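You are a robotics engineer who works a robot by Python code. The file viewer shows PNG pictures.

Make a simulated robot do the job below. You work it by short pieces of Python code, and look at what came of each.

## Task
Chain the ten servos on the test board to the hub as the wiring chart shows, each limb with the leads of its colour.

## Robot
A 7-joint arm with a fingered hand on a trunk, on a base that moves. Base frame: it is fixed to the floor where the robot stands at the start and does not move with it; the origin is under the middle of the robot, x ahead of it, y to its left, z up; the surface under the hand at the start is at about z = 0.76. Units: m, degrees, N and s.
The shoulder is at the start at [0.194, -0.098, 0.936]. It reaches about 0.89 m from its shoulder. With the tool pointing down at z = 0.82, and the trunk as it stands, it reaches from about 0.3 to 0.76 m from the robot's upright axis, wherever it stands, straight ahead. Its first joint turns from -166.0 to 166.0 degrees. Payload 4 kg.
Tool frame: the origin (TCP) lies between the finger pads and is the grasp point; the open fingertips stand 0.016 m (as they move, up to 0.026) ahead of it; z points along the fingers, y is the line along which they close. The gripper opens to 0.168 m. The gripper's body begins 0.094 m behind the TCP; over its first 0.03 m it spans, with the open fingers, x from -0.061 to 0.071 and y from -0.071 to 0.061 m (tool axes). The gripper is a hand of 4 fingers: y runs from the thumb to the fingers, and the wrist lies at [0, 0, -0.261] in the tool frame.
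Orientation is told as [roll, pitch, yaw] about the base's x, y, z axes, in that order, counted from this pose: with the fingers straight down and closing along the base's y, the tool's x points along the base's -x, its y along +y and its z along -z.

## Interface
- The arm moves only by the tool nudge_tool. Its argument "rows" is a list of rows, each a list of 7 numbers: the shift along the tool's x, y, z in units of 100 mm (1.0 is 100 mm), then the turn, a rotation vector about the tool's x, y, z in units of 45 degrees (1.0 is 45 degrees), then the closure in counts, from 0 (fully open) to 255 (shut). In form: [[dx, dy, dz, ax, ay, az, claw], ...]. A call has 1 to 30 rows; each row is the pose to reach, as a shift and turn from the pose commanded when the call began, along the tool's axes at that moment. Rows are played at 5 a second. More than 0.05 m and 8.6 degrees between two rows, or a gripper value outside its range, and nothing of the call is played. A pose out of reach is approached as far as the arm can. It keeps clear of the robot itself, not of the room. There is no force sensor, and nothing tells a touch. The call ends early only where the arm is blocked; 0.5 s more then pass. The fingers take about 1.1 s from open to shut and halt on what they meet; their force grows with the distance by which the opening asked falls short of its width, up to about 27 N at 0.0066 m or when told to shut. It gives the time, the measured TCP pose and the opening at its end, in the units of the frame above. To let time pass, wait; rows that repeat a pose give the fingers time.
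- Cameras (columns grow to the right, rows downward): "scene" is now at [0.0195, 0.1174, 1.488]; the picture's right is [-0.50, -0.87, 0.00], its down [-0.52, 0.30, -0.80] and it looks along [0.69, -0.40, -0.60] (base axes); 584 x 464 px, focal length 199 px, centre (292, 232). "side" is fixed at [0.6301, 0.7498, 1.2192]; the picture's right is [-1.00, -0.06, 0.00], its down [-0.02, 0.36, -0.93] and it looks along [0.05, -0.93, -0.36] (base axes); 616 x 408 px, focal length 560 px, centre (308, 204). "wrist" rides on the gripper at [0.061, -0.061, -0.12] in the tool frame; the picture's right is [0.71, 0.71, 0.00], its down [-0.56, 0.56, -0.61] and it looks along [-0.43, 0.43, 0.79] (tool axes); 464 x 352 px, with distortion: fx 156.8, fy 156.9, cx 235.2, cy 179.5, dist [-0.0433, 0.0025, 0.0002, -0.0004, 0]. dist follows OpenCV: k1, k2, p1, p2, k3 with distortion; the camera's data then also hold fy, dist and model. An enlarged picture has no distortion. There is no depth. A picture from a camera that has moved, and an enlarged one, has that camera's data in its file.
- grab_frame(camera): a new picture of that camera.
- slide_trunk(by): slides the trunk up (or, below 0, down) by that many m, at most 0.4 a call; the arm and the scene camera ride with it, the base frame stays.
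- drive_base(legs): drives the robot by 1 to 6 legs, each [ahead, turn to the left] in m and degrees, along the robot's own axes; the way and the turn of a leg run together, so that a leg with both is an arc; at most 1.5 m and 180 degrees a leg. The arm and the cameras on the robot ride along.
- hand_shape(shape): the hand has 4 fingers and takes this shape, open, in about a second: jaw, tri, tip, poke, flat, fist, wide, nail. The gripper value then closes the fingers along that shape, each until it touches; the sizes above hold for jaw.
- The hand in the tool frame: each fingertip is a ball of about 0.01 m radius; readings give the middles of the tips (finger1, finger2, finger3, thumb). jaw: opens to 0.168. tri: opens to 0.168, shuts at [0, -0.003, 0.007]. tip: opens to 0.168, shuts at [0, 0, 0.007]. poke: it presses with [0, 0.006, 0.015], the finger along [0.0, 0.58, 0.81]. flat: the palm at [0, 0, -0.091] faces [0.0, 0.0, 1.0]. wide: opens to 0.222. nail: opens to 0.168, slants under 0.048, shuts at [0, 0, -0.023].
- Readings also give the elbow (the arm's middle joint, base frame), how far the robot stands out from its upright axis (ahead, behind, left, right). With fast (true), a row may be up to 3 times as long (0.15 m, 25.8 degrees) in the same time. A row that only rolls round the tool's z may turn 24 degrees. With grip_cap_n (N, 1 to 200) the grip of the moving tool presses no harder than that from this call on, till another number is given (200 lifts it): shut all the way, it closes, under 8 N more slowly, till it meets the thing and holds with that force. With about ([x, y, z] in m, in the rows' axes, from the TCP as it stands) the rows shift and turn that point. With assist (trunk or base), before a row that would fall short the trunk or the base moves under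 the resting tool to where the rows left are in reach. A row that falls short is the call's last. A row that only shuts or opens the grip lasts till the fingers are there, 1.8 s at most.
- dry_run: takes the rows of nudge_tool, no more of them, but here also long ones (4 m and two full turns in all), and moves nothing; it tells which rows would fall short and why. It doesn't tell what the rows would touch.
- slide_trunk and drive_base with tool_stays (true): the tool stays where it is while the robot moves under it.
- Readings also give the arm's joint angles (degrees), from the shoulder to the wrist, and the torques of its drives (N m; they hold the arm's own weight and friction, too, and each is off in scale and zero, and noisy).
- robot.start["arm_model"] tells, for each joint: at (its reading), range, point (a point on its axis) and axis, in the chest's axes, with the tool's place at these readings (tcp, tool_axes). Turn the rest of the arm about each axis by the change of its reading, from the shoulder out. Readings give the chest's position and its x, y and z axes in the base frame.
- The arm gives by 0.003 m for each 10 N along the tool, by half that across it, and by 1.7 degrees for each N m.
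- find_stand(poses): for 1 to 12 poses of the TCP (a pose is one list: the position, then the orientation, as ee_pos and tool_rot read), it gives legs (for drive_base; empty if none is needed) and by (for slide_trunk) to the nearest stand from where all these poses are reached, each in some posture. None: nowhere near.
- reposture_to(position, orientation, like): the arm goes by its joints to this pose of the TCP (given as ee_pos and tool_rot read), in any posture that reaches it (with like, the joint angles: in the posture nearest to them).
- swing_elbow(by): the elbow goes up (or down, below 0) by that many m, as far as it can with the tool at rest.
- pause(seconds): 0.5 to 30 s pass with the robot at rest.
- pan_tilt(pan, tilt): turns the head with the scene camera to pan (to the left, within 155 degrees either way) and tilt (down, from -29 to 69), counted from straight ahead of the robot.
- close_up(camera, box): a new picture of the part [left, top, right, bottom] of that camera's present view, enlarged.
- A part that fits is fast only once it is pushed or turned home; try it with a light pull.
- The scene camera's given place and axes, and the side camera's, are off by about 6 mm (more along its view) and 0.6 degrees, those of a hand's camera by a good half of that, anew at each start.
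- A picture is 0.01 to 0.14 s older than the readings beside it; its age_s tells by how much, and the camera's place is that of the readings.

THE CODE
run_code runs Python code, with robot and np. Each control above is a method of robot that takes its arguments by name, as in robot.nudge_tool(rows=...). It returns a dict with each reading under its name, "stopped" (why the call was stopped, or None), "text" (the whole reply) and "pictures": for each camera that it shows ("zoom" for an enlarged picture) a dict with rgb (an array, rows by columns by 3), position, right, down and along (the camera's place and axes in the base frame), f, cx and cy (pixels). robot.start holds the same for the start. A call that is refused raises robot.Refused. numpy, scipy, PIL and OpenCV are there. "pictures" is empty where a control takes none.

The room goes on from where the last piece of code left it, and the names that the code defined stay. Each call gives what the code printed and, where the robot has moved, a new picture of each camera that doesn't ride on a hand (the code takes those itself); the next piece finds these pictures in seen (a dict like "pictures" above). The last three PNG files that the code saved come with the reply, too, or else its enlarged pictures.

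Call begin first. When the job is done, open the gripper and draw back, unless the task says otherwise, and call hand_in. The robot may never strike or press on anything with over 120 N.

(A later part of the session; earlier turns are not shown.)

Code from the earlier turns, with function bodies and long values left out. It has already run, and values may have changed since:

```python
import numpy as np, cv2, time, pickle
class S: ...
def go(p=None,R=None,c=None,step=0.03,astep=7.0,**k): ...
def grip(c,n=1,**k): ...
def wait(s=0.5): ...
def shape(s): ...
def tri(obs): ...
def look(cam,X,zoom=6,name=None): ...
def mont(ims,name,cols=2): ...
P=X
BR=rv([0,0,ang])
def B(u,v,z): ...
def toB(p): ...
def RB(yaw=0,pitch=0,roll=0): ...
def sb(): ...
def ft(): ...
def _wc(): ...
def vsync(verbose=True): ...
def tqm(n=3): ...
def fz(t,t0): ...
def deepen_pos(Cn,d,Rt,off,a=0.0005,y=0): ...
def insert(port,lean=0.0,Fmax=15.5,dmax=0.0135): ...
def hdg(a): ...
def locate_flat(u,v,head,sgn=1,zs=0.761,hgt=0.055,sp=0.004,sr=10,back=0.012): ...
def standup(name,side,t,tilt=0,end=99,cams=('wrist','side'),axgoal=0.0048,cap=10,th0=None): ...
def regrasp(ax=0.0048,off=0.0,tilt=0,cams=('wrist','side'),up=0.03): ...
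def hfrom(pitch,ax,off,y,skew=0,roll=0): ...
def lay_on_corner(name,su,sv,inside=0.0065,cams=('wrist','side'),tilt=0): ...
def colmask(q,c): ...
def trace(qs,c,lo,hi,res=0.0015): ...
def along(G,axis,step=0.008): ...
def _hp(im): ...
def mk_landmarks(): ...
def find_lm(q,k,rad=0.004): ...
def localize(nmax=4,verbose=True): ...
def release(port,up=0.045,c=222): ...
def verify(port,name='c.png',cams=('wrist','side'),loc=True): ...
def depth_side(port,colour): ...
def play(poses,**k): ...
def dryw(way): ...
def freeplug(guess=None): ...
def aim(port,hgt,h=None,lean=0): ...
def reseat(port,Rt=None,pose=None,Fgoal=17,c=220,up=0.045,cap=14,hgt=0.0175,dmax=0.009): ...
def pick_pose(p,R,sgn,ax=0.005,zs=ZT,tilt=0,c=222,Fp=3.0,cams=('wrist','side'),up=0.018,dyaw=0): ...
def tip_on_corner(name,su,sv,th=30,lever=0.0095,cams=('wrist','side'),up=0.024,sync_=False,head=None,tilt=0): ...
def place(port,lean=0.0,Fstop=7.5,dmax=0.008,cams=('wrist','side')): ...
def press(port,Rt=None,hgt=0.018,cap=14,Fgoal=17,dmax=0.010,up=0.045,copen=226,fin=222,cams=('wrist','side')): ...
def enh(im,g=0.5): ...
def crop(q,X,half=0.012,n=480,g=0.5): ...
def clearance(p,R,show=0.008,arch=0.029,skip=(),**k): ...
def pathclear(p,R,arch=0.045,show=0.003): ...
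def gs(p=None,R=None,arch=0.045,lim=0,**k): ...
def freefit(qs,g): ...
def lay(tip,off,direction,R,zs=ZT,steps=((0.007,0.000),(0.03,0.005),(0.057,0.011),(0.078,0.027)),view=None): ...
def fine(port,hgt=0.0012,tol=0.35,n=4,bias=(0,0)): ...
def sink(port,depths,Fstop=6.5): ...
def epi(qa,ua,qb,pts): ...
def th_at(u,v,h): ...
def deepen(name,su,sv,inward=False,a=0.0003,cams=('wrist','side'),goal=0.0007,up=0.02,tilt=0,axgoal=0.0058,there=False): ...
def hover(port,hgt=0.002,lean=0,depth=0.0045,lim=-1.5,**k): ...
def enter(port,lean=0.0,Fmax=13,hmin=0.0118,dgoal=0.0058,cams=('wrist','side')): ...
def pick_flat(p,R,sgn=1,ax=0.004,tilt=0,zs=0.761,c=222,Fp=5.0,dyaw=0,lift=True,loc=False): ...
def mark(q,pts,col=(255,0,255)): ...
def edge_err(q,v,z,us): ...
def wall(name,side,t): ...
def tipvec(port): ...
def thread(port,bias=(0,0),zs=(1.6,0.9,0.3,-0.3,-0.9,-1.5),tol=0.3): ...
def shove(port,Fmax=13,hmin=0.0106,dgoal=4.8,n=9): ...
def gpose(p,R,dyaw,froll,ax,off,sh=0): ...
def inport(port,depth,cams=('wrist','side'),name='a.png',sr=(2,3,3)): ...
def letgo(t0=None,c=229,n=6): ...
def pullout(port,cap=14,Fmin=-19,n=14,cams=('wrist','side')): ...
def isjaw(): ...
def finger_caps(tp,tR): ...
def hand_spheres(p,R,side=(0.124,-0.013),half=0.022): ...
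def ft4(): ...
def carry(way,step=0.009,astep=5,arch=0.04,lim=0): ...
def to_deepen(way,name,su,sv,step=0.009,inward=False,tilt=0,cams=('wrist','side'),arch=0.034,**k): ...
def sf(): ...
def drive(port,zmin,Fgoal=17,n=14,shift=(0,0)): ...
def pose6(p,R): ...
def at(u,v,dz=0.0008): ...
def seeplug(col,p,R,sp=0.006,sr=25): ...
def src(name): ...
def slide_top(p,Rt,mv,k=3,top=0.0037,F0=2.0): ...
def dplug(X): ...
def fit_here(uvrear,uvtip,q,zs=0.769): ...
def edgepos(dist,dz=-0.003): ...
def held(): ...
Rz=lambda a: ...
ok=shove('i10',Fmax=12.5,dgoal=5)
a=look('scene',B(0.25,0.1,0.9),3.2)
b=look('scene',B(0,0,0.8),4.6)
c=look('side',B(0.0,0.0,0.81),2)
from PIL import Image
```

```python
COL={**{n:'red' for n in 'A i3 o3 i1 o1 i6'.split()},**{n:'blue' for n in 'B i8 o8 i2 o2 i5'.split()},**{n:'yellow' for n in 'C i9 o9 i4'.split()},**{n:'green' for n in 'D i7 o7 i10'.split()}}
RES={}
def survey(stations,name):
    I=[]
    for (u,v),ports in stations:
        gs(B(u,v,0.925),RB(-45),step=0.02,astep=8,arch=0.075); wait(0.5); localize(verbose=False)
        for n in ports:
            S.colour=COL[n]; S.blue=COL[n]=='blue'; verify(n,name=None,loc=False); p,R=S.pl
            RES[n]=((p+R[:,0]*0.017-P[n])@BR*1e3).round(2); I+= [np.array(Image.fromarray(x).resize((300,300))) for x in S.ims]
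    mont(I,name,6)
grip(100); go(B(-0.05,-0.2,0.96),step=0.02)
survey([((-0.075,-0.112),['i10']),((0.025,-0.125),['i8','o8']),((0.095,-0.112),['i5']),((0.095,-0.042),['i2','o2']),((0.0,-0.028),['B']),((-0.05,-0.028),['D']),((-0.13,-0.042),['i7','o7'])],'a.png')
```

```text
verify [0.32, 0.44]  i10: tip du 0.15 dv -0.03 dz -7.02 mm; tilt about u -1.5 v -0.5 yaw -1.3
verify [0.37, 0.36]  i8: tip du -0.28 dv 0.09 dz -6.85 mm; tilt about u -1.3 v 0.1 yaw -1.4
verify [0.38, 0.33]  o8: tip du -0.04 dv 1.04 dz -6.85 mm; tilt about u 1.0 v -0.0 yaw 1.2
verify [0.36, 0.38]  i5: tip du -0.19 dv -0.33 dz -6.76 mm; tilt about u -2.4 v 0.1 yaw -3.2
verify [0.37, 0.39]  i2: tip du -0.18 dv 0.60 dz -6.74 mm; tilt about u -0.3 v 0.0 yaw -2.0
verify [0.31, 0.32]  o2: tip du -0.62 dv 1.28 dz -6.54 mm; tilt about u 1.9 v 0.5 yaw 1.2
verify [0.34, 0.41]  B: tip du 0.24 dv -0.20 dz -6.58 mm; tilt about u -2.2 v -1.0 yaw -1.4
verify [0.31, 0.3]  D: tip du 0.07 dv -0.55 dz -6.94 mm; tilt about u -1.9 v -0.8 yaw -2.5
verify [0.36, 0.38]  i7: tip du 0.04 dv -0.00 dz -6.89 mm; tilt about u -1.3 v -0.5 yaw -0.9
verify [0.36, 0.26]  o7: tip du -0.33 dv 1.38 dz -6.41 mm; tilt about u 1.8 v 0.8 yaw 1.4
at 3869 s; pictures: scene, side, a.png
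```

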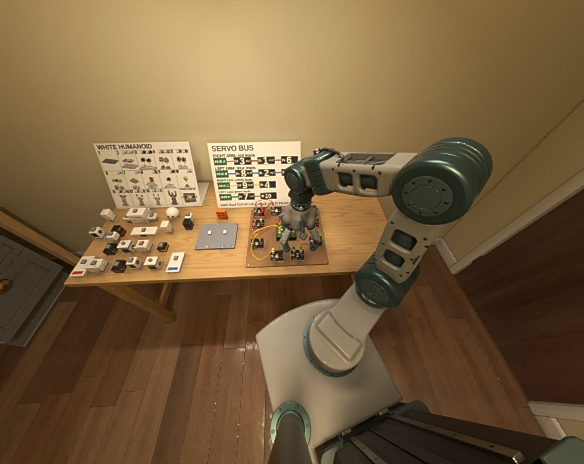

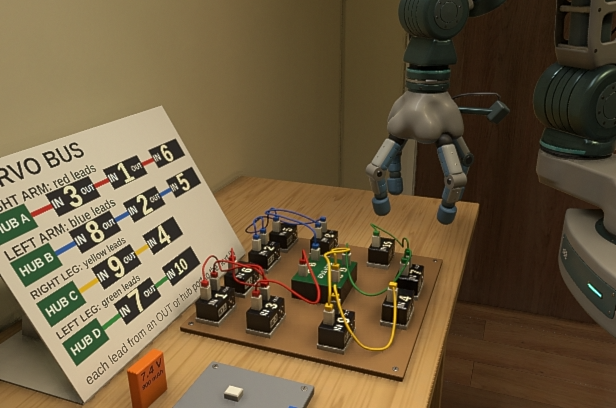

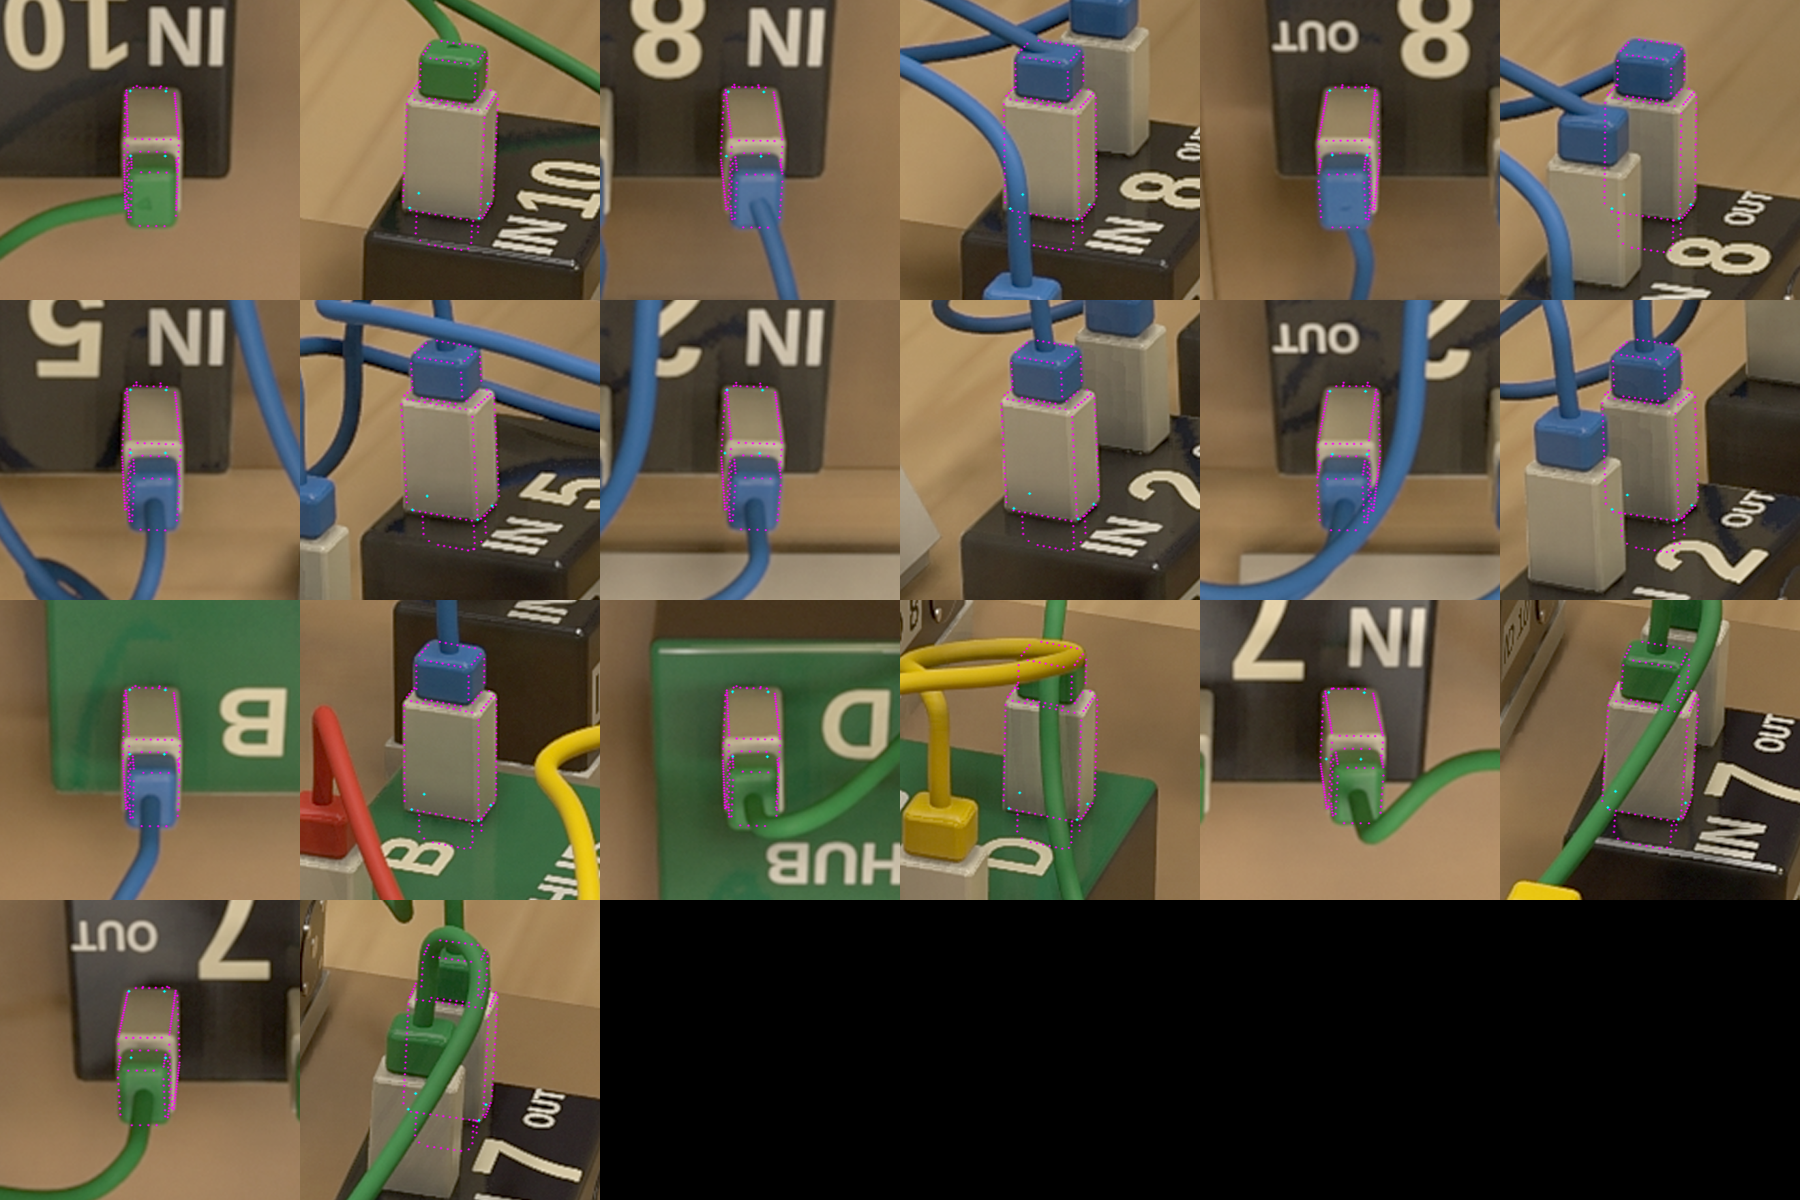

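```python
survey([((-0.13,0.056),['i4']),((-0.05,0.028),['C']),((-0.075,0.125),['i9','o9']),((0.0,0.028),['A']),((0.025,0.125),['i3','o3']),((0.095,0.125),['i1','o1']),((0.095,0.056),['i6'])],'a.png')
```

```text
verify [0.37, 0.44]  i4: tip du -0.32 dv 0.80 dz -6.65 mm; tilt about u 1.2 v -0.7 yaw -1.2
verify [0.33, 0.42]  C: tip du 0.03 dv -0.01 dz -6.61 mm; tilt about u -1.8 v -0.9 yaw -0.8
verify [0.3, 0.41]  i9: tip du -0.05 dv 0.49 dz -6.94 mm; tilt about u -0.5 v -0.4 yaw -1.7
verify [0.37, 0.25]  o9: tip du -0.51 dv 1.02 dz -6.31 mm; tilt about u 1.4 v 0.8 yaw 2.9
verify [0.34, 0.37]  A: tip du 0.07 dv 0.00 dz -6.78 mm; tilt about u -1.4 v 0.1 yaw -2.7
verify [0.29, 0.39]  i3: tip du 0.20 dv -0.14 dz -7.23 mm; tilt about u -0.4 v -0.3 yaw 1.5
verify [0.34, 0.34]  o3: tip du -0.17 dv 0.39 dz -6.60 mm; tilt about u -0.1 v -0.3 yaw -2.0
verify [0.38, 0.39]  i1: tip du -0.34 dv 0.33 dz -6.98 mm; tilt about u -0.6 v 0.3 yaw -3.6
verify [0.33, 0.38]  o1: tip du -0.60 dv 0.64 dz -6.55 mm; tilt about u 0.2 v 1.2 yaw -3.4
verify [0.37, 0.29]  i6: tip du 0.10 dv -0.09 dz -6.62 mm; tilt about u -3.4 v -1.2 yaw -3.1
at 3883 s; pictures: scene, side, a.png
```

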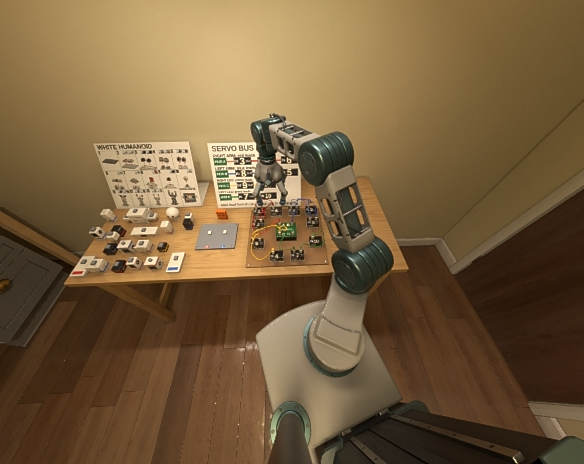

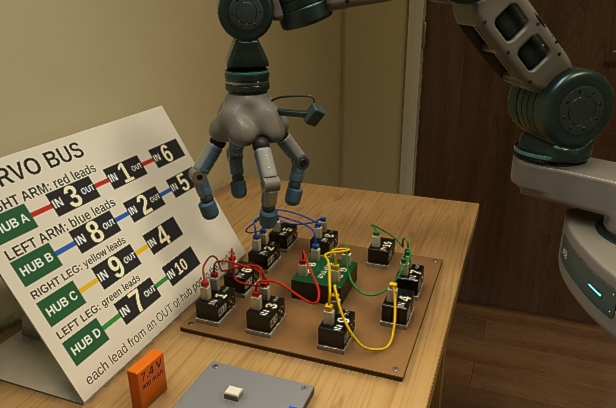

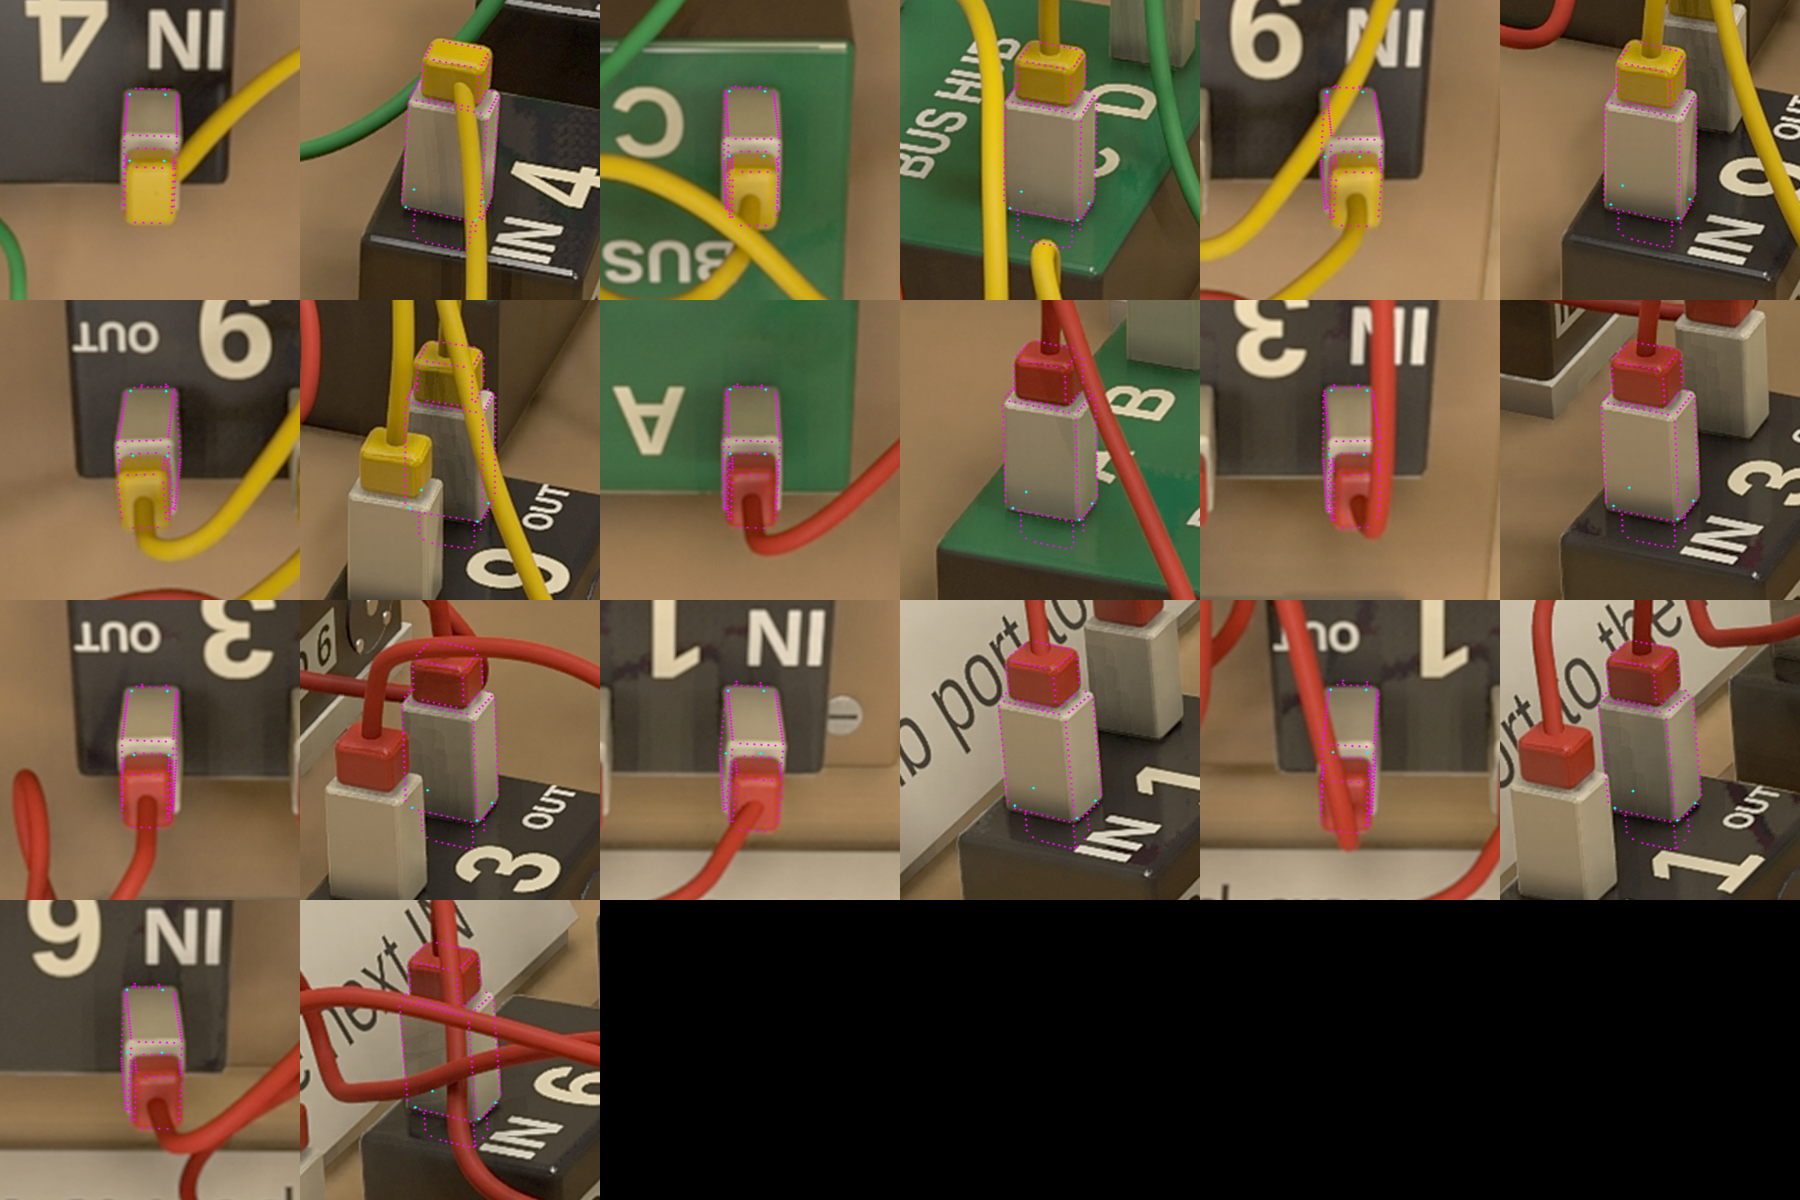

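```python
I=[]
gs(B(0.06,0.0,0.95),RB(0),step=0.02,astep=8,arch=0.075); grip(60)
for (u,v,z),ports in [((0.115,-0.03,0.905),['i6']),((0.115,0.02,0.905),['o1']),((0.052,0.02,0.905),['o3']),((-0.053,0.02,0.915),['o9']),((-0.118,-0.15,0.895),['o7']),((-0.053,-0.21,0.895),['i10']),((0.052,-0.235,0.895),['o8']),((0.115,-0.15,0.915),['o2'])]:
    gs(B(u,v,z),RB(45),step=0.02,astep=8,arch=0.07); wait(0.5); localize(verbose=False)
    for n in ports:
        S.colour=COL[n]; S.blue=COL[n]=='blue'; verify(n,name=None,loc=False,cams=('wrist','side')); I.append(S.ims[0])
mont(I,'a.png',4)
```

```text
verify [0.41, 0.28]  i6: tip du 0.20 dv -0.09 dz -6.57 mm; tilt about u -3.4 v -1.2 yaw -0.2
verify [0.43, 0.38]  o1: tip du -0.05 dv 0.30 dz -6.60 mm; tilt about u -0.4 v 0.1 yaw -0.4
verify [0.38, 0.34]  o3: tip du 0.03 dv 0.02 dz -6.81 mm; tilt about u -0.9 v -0.6 yaw -1.0
verify [0.4, 0.26]  o9: tip du -0.45 dv 0.88 dz -6.38 mm; tilt about u 1.3 v 0.9 yaw 0.5
verify [0.41, 0.27]  o7: tip du 0.05 dv 0.80 dz -6.41 mm; tilt about u 0.8 v 0.2 yaw -1.5
verify [0.34, 0.46]  i10: tip du 0.18 dv 0.19 dz -6.98 mm; tilt about u -0.9 v -0.4 yaw -0.7
verify [0.37, 0.34]  o8: tip du 0.26 dv 0.13 dz -6.84 mm; tilt about u -1.1 v -0.5 yaw -0.3
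verify [0.31, 0.32]  o2: tip du -0.09 dv 0.89 dz -6.46 mm; tilt about u 1.0 v -0.5 yaw 1.1
at 3903 s; pictures: scene, side, a.png
```

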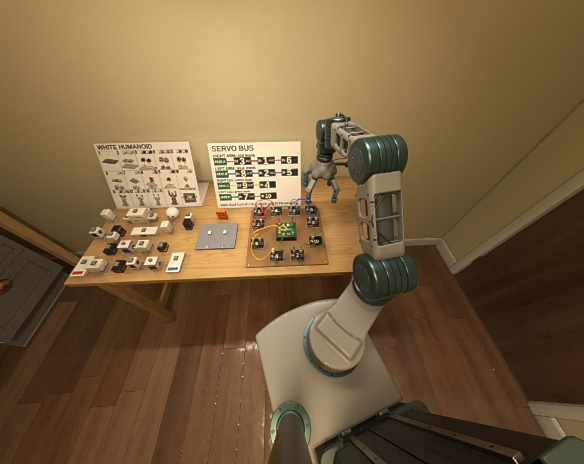

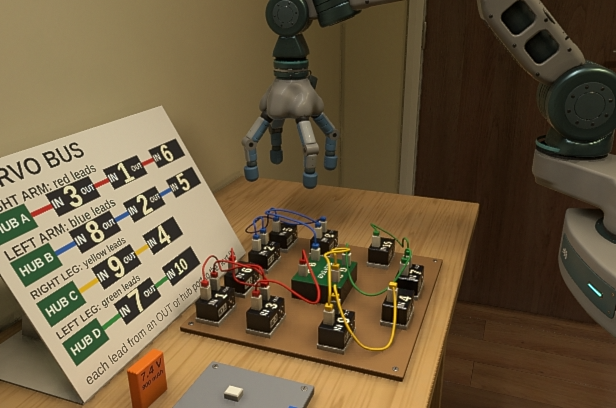

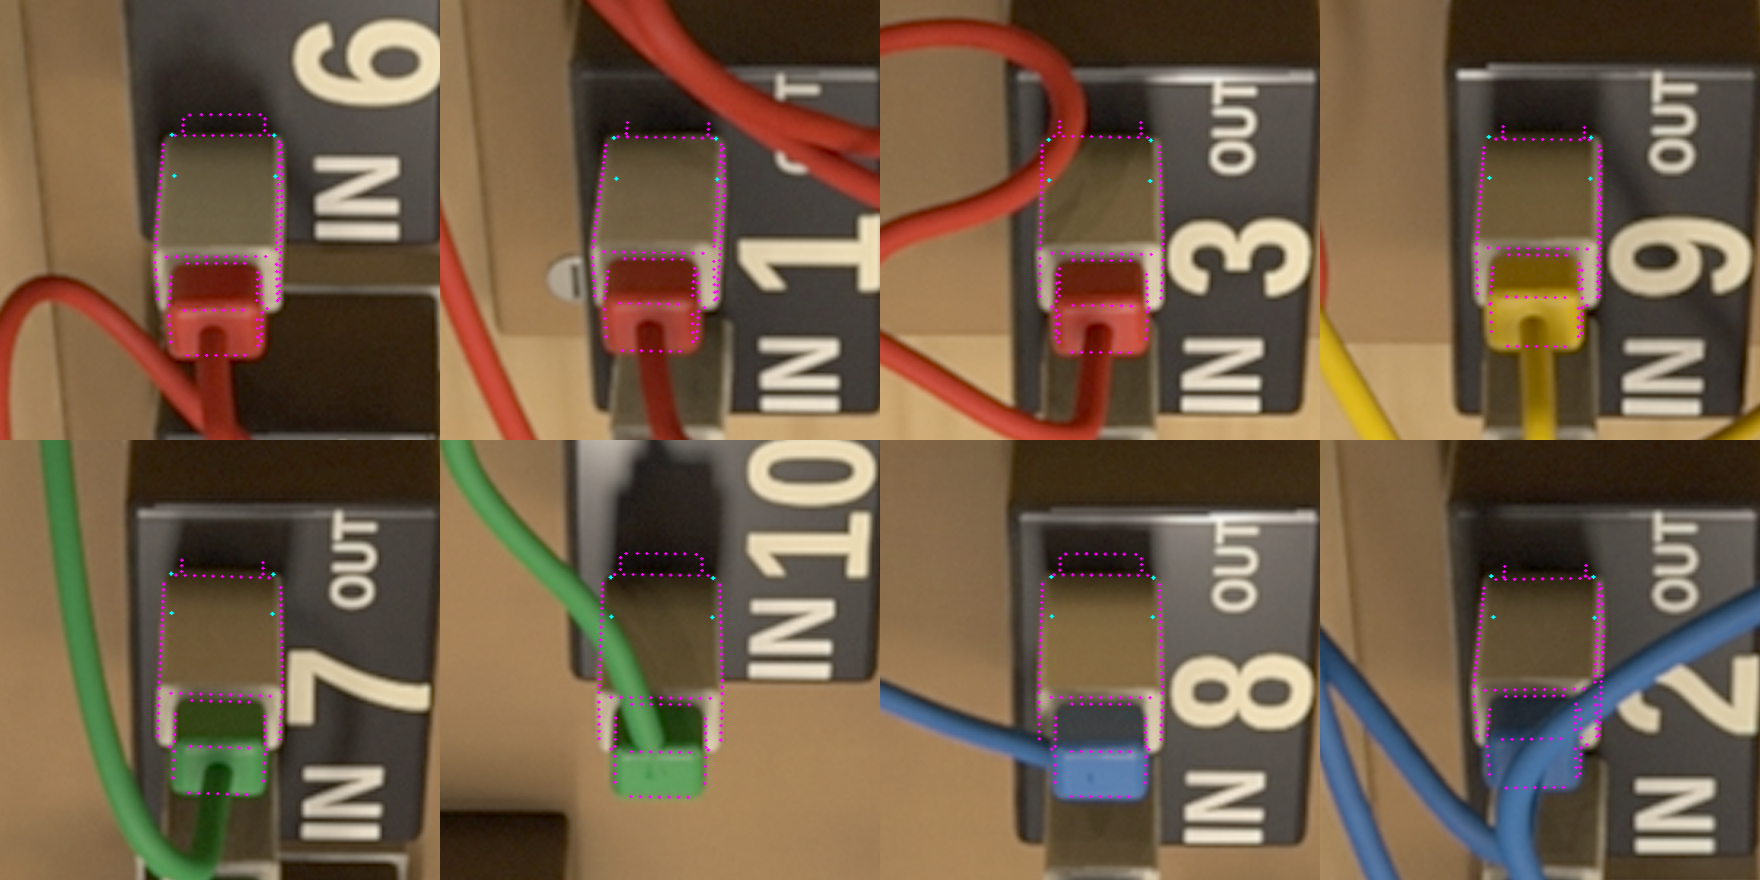

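```python
gs(B(0.10,-0.05,0.94),RB(-20),step=0.02,astep=8,arch=0.07); gs(B(0.125,0.056,0.93),RB(-90),step=0.02,astep=8,arch=0.07); grip(205); wait(0.5); vsync()
qs=[look('wrist',P['i6']+[0,0,0.02],2.5),look('side',P['i6']+[0,0,0.02],5),look('scene',P['i6']+[0,0,0.02],9)]; mont([q['rgb'] for q in qs],'a.png',3)
```

```text
loc 12 d [0.8 0.6 0.8] sig [0.31 0.3  0.15] res 0.7 tcp-cmd [-1.64  0.91 -0.17]
at 3910 s; pictures: scene, side, a.png
```

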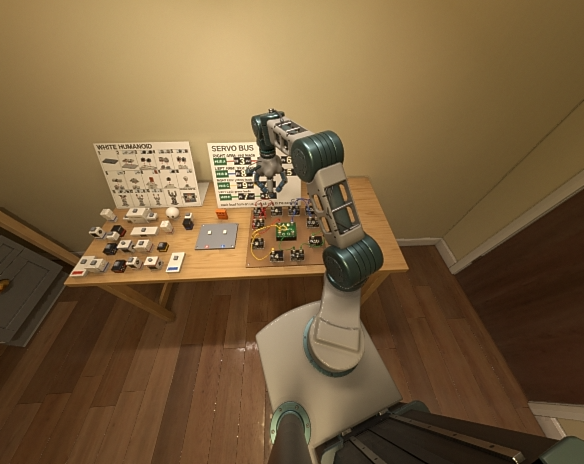

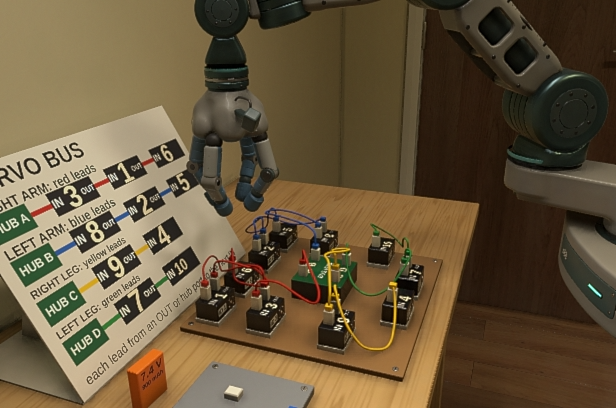

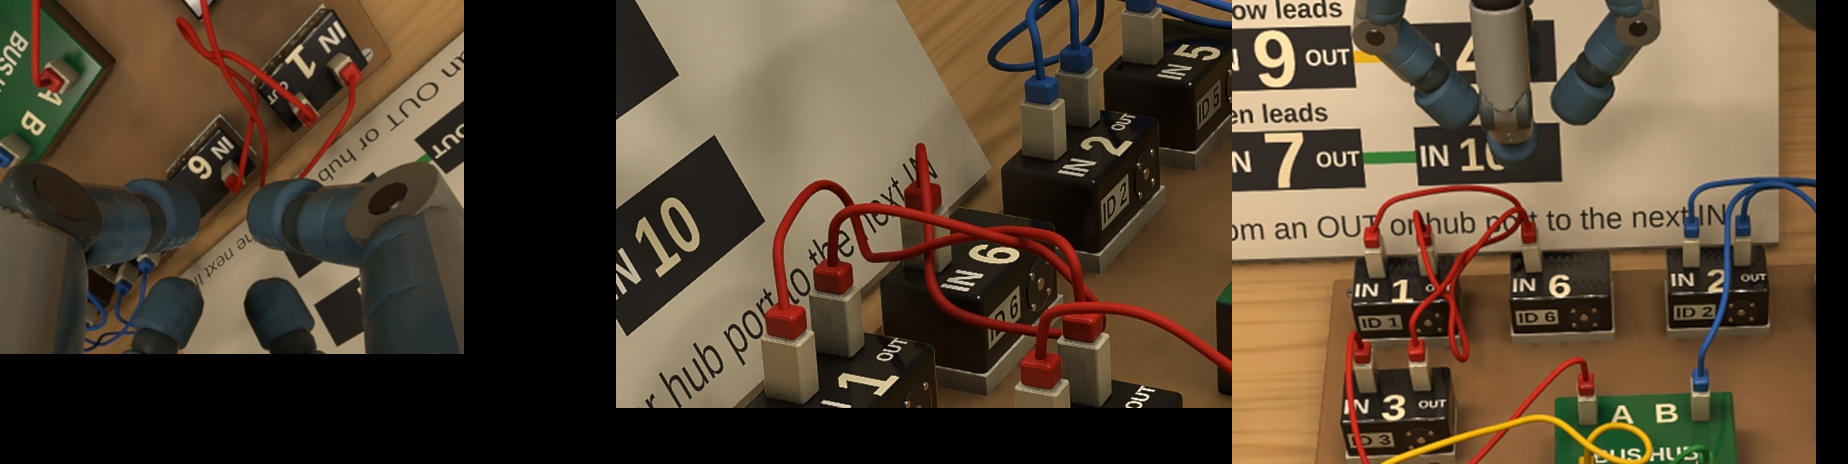

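```python
def tri_curve(qa,pa,qb,polyb):
    best=None
    polyb=np.array(polyb,float)
    for i in range(len(polyb)-1):
        for t in np.linspace(0,1,15):
            X,res=tri([(qa,pa),(qb,polyb[i]*(1-t)+polyb[i+1]*t)])
            if best is None or res[0]<best[0]: best=(res[0],X)
    return toB(best[1]).round(4),round(best[0],4)
side_poly=[(x-616,y) for x,y in [(780,290),(785,220),(805,192),(825,183),(848,195),(860,225),(868,257),(890,259),(930,243),(980,232),(1030,235),(1065,255),(1080,295)]]
for pa in [(1460-1232,188),(1500-1232,194),(1518-1232,207),(1505-1232,228),(1480-1232,245),(1455-1232,272)]:
    print(pa,tri_curve(qs[2],pa,qs[1],side_poly))
for pa in [(263,183),(263,150),(255,120),(305,178)]: print('w',pa,tri_curve(qs[0],pa,qs[1],side_poly))
```

```text
(228, 188) (array([0.1517, 0.0918, 0.8422]), 0.0)
(268, 194) (array([0.1553, 0.0717, 0.8337]), 0.0)
(286, 207) (array([0.1795, 0.0649, 0.8005]), 0.0001)
(273, 228) (array([0.1464, 0.0702, 0.8173]), 0.0)
(248, 245) (array([0.1326, 0.0831, 0.8188]), 0.0001)
(223, 272) (array([0.0934, 0.0928, 0.8394]), 0.0)
w (263, 183) (array([0.148 , 0.0681, 0.8177]), 0.0001)
w (263, 150) (array([0.1324, 0.0816, 0.8179]), 0.0001)
w (255, 120) (array([0.1135, 0.0908, 0.8304]), 0.0001)
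w (305, 178) (array([0.1553, 0.0913, 0.8378]), 0.0)
at 3910 s; pictures: none, as the robot has not moved
```

```python
S.colour='red'; S.blue=False
g=P['i6']+BR@[0,0.0007,0.0162+0.0065]; print(clearance(g-[0,0,0.002],RB(-90),side=(0.027,0.007),half=0.027,show=0.008,skip=('i6',)))
grip(224); go(g+[0,0,0.06],RB(-90),step=0.006); wait(0.5); vsync(False); go(g+[0,0,0.045],step=0.004); t0=tqm(1); go(g+[0,0,0.015],step=0.003); go(g+[0,0,0.001],step=0.002); wait(0.5); vsync(); print(fz(tqm(1),t0),((S.p-P['i6'])@BR*1e3).round(1),ft4())
qs=[look('wrist',P['i6']+[0,0,0.02],2.5),look('side',P['i6']+[0,0,0.02],5),look('scene',P['i6']+[0,0,0.02],9)]; mont([q['rgb'] for q in qs],'a.png',3)
```

```text
{'pinch-1/s6': 4.3, 'side-1/s6': 4.2, 'side+1/plug_o1': -0.8}
loc 9 d [-0.2  1.4  0.5] sig [0.14 0.15 0.09] res 0.5 tcp-cmd [ 0.88 -0.39 -1.76]
-0.2 [ 0.9  0.3 21.9] w=19.7 [[20.2, -0.7, 7.0], [-0.1, 19.8, 7.0], [-20.3, -0.4, 7.0], [0.3, -19.0, 7.3]]
at 3920 s; pictures: scene, side, a.png
```

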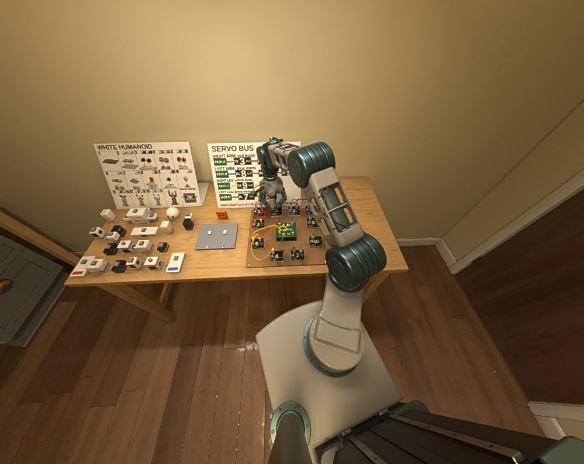

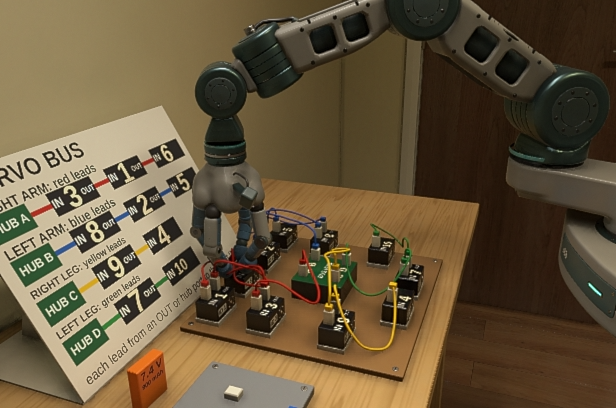

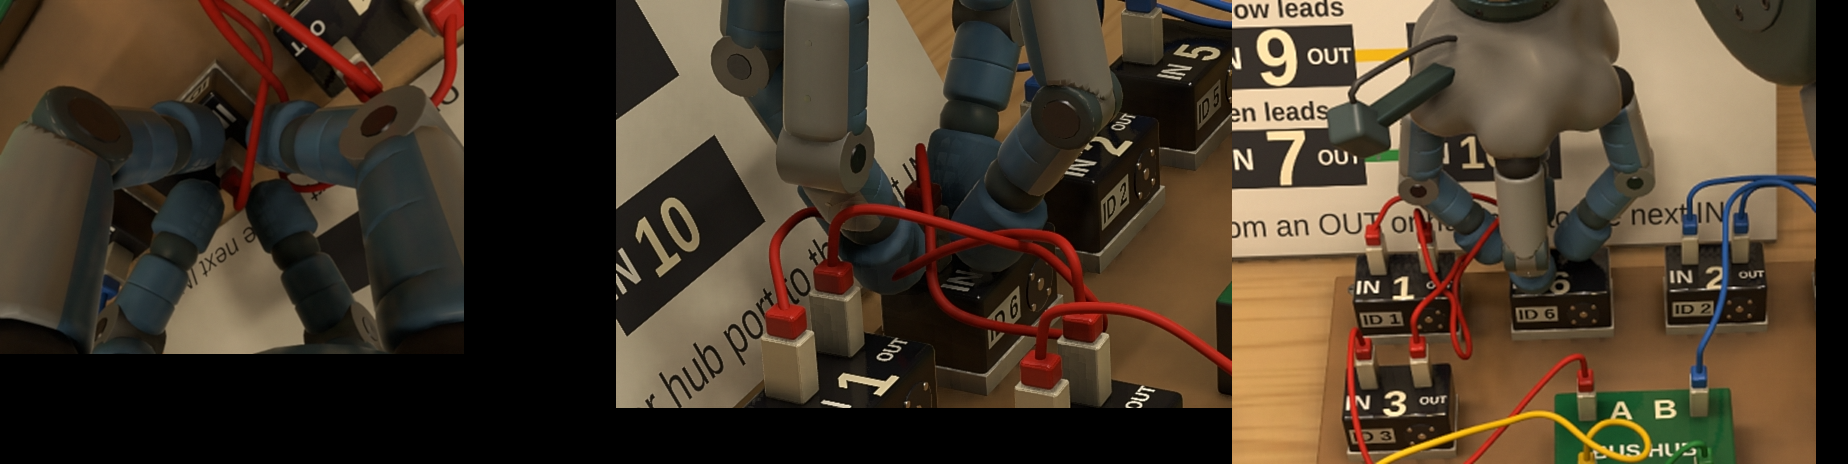

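```python
def repress(port,g,copen=218,up=0.07):
    go(g,step=0.001); wait(0.5); grip(255,grip_cap_n=14); wait(0.5); localize(verbose=False); S.t0=tqm(2); print(((S.p-P[port])@BR*1e3).round(1),ft4())
    drive(port,zmin=19.5,Fgoal=16,n=10)
    log=[]
    for i in range(8):
        go(S.cp+[0,0,0.001],step=0.001); F=fz(tqm(1),S.t0); log.append(F)
        if F<6.5: break
    print('ease',log); grip(copen); wait(0.5); go(S.cp+[0,0,0.02],step=0.002); go(S.cp+[0,0,up-0.02],step=0.004); wait(0.5)
repress('i6',P['i6']+BR@[-0.0002,0.0003,0.0227])
grip(150); wait(0.5); verify('i6',name=None); I=S.ims; verify('o1',name=None); verify('i1',name=None); verify('o3',name=None)
mont(I+[look('side',P['i6']+[0,0,0.02],5)['rgb'],look('scene',P['i6']+[0,0,0.02],9)['rgb']],'a.png',2)
```

```text
[-0.7  0.8 23. ] w=4.7 [[12.0, 0.6, 7.0], [-0.3, 13.9, 6.9], [-10.9, 0.5, 6.5], [-0.1, -12.3, 6.8]]
[(0.5, [-0.6, 0.8, 23.0]), (3.3, [-0.7, 0.9, 22.8]), (5.3, [-0.4, 1.0, 22.6]), (7.8, [-0.6, 1.1, 22.6]), (10.8, [-0.8, 0.8, 22.3]), (11.6, [-0.8, 0.9, 22.3]), (13.2, [-0.8, 1.0, 22.1]), (15.2, [-0.8, 1.0, 22.0]), (17.0, [-0.6, 0.8, 21.8])] w=4.5 [[11.3, -0.2, 7.4], [-0.3, 13.9, 6.9], [-11.0, 0.1, 6.3], [-0.1, -12.3, 6.8]]
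ease [14.9, 12.8, 11.1, 8.8, 7.1, 3.7]
verify [0.29, 0.27]  i6: tip du -0.33 dv 0.94 dz -7.11 mm; tilt about u 0.8 v 1.1 yaw -0.2
verify [0.28, 0.35]  o1: tip du 0.39 dv -1.18 dz -6.71 mm; tilt about u -3.1 v -1.1 yaw -4.5
verify [0.34, 0.39]  i1: tip du -0.39 dv 0.23 dz -6.86 mm; tilt about u -0.8 v 0.3 yaw -3.3
verify [0.36, 0.33]  o3: tip du -0.27 dv 0.36 dz -6.76 mm; tilt about u -0.6 v 0.2 yaw 2.3
at 3946 s; pictures: scene, side, a.png
```

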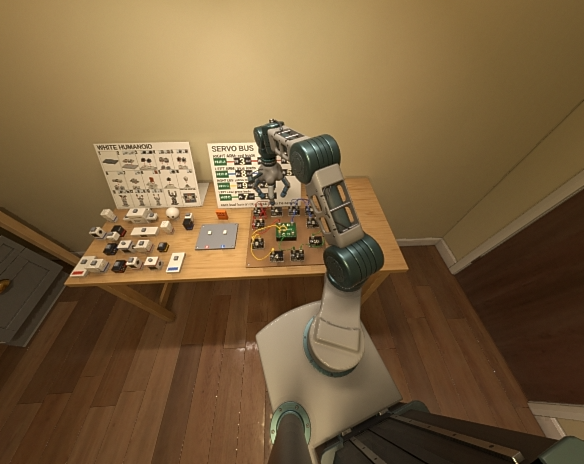

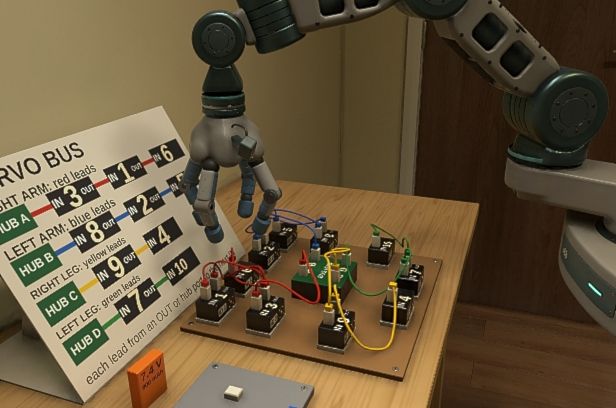

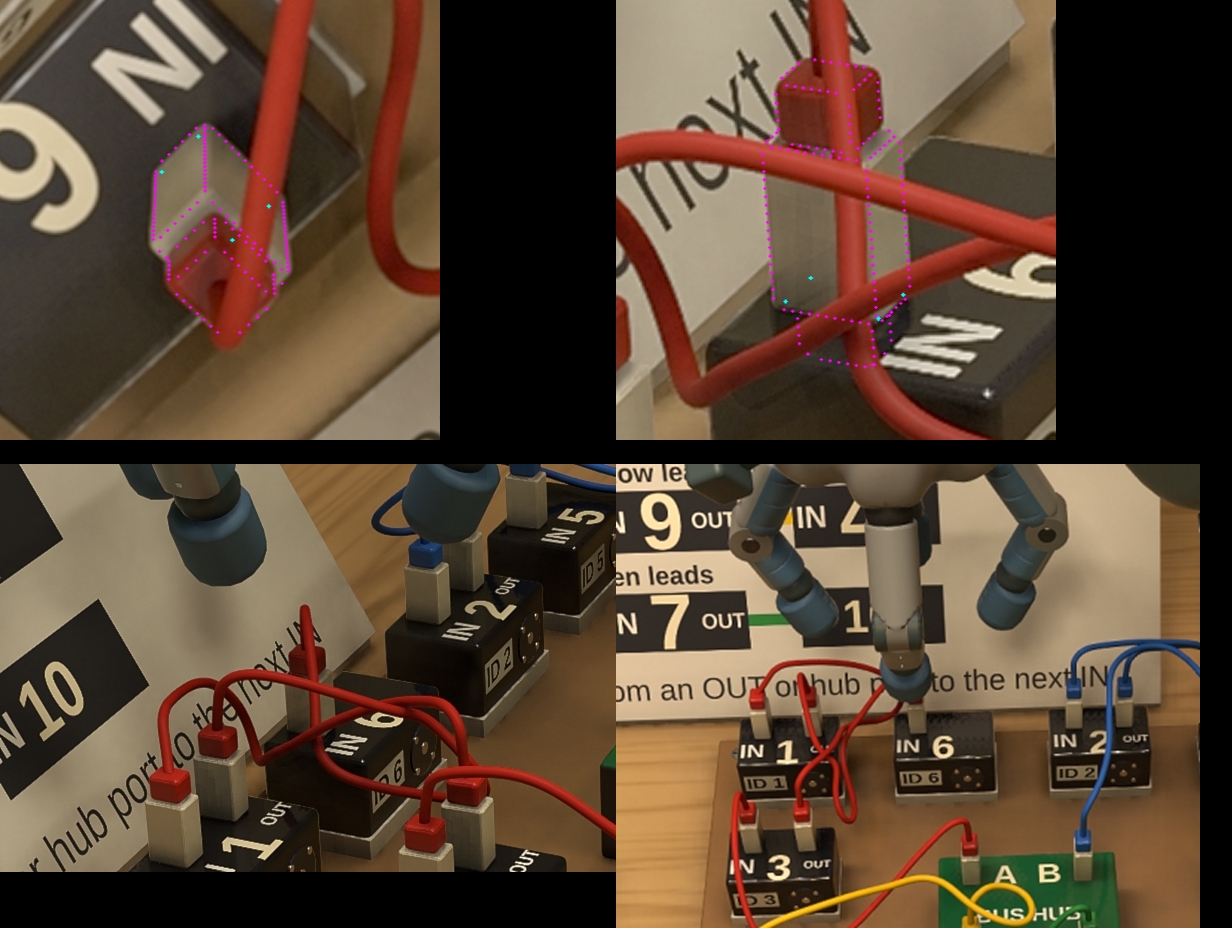

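```python
grip(110); gs(S.cp+[0,0,0.03],step=0.01,arch=0.06)
survey([((0.095,0.056),['i6'])],'b.png'); I=[]
for n,z in (('o1',0.91),('o9',0.915),('o7',0.895),('o2',0.91)):
    u,v,_=toB(P[n]); gs(B(u-0.005,v,0.935),RB(-90),step=0.02,astep=8,arch=0.07); gs(B(u-0.005,v,z),step=0.01,arch=0.07); wait(0.5)
    S.colour=COL[n]; S.blue=COL[n]=='blue'; verify(n,name=None); I+=S.ims; m='i'+n[1:]; verify(m,name=None,loc=False); gs(S.cp+[0,0,0.025],step=0.01,arch=0.07)
mont(I,'a.png',4)
```

```text
verify [0.36, 0.27]  i6: tip du 0.24 dv -0.28 dz -7.27 mm; tilt about u -1.9 v -0.7 yaw -3.1
verify [0.37, 0.37]  o1: tip du -0.46 dv 1.05 dz -6.63 mm; tilt about u 1.2 v 0.6 yaw -0.6
verify [0.38, 0.4]  i1: tip du -0.47 dv 0.93 dz -7.06 mm; tilt about u 1.0 v 0.6 yaw 0.8
verify [0.31, 0.23]  o9: tip du -0.14 dv 1.20 dz -6.51 mm; tilt about u 2.2 v 0.1 yaw 1.3
verify [0.39, 0.4]  i9: tip du -0.35 dv 1.26 dz -6.71 mm; tilt about u 1.8 v 0.4 yaw 2.5
verify [0.38, 0.26]  o7: tip du -0.28 dv 1.30 dz -6.51 mm; tilt about u 1.8 v 0.8 yaw -0.3
verify [0.26, 0.38]  i7: tip du -0.14 dv -0.02 dz -6.98 mm; tilt about u -0.7 v 0.2 yaw 0.4
verify [0.36, 0.31]  o2: tip du -0.53 dv 1.31 dz -6.44 mm; tilt about u 1.4 v 0.2 yaw 0.8
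verify [0.36, 0.39]  i2: tip du -0.11 dv 1.21 dz -6.94 mm; tilt about u 1.7 v -0.3 yaw 0.9
at 3970 s; pictures: scene, side, b.png, a.png
```

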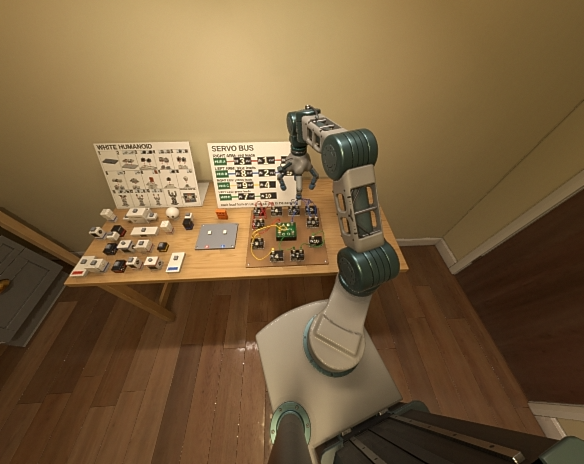

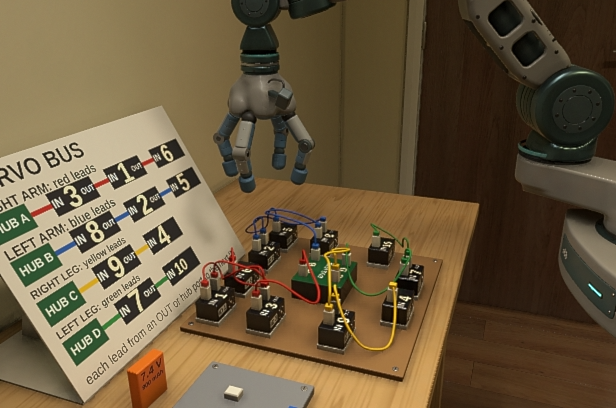

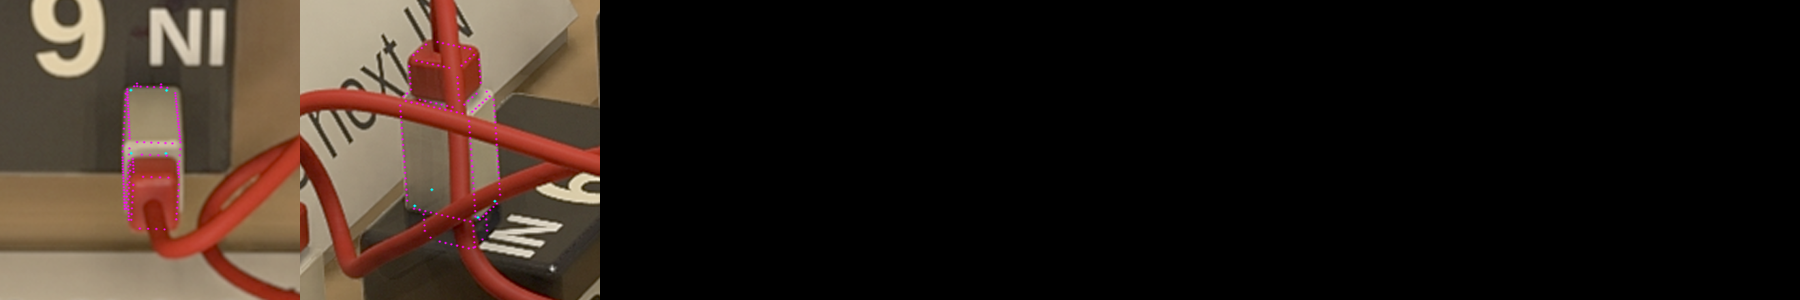

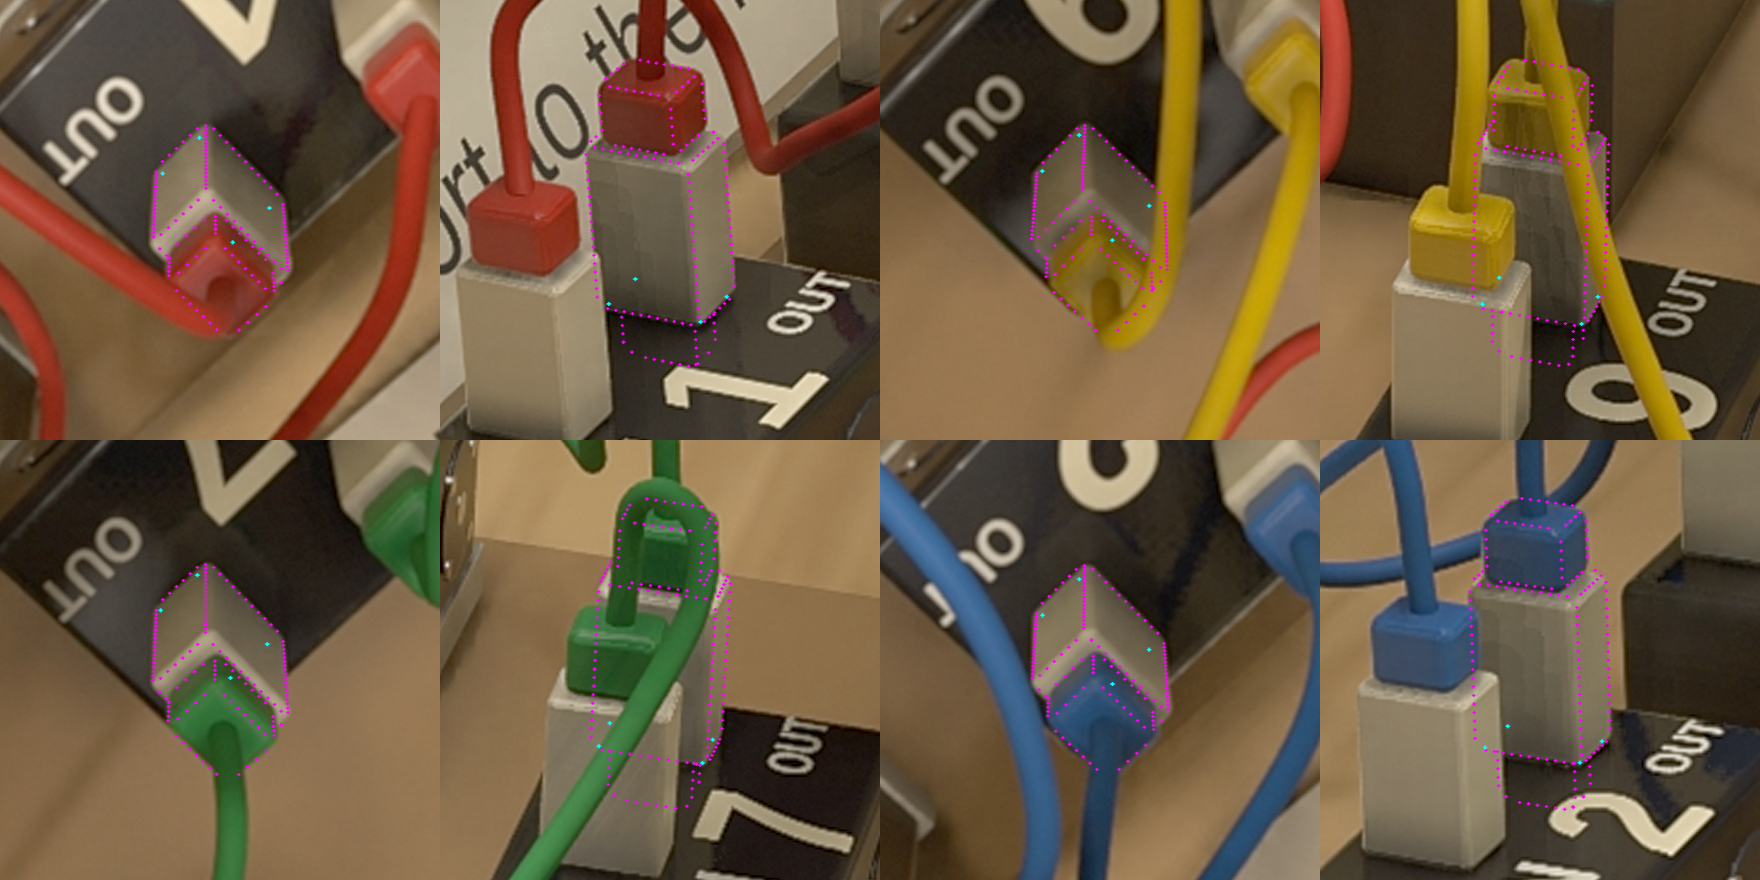

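```python
S.colour='green'; S.blue=False
g=P['o7']+BR@[0,0.0002,0.0227]
gs(B(-0.118,-0.056,0.94),RB(-32),step=0.02,astep=8,arch=0.07); grip(215); go(g+[0,0,0.06],step=0.008); wait(0.5); vsync(False)
go(g+[0,0,0.045],step=0.004); t0=tqm(1); go(g+[0,0,0.02],step=0.003); go(g+[0,0,0.014],RB(-45),step=0.002,astep=3); go(g+[0,0,0.001],step=0.002); wait(0.5); vsync(); print(fz(tqm(1),t0),((S.p-P['o7'])@BR*1e3).round(1),ft4())
qs=[look('wrist',P['o7']+[0,0,0.02],2.5),look('side',P['o7']+[0,0,0.02],5),look('scene',P['o7']+[0,0,0.02],9)]; mont([q['rgb'] for q in qs],'a.png',3)
```

```text
loc 7 d [0.3 0.7 0.1] sig [0.15 0.17 0.15] res 0.8 tcp-cmd [ 1.14 -0.64 -0.91]
0.2 [ 1.1 -0.4 22.8] w=25.7 [[22.3, 0.1, 6.4], [0.1, 22.6, 6.8], [-22.2, 0.4, 7.2], [0.3, -22.8, 7.6]]
at 3985 s; pictures: scene, side, a.png
```

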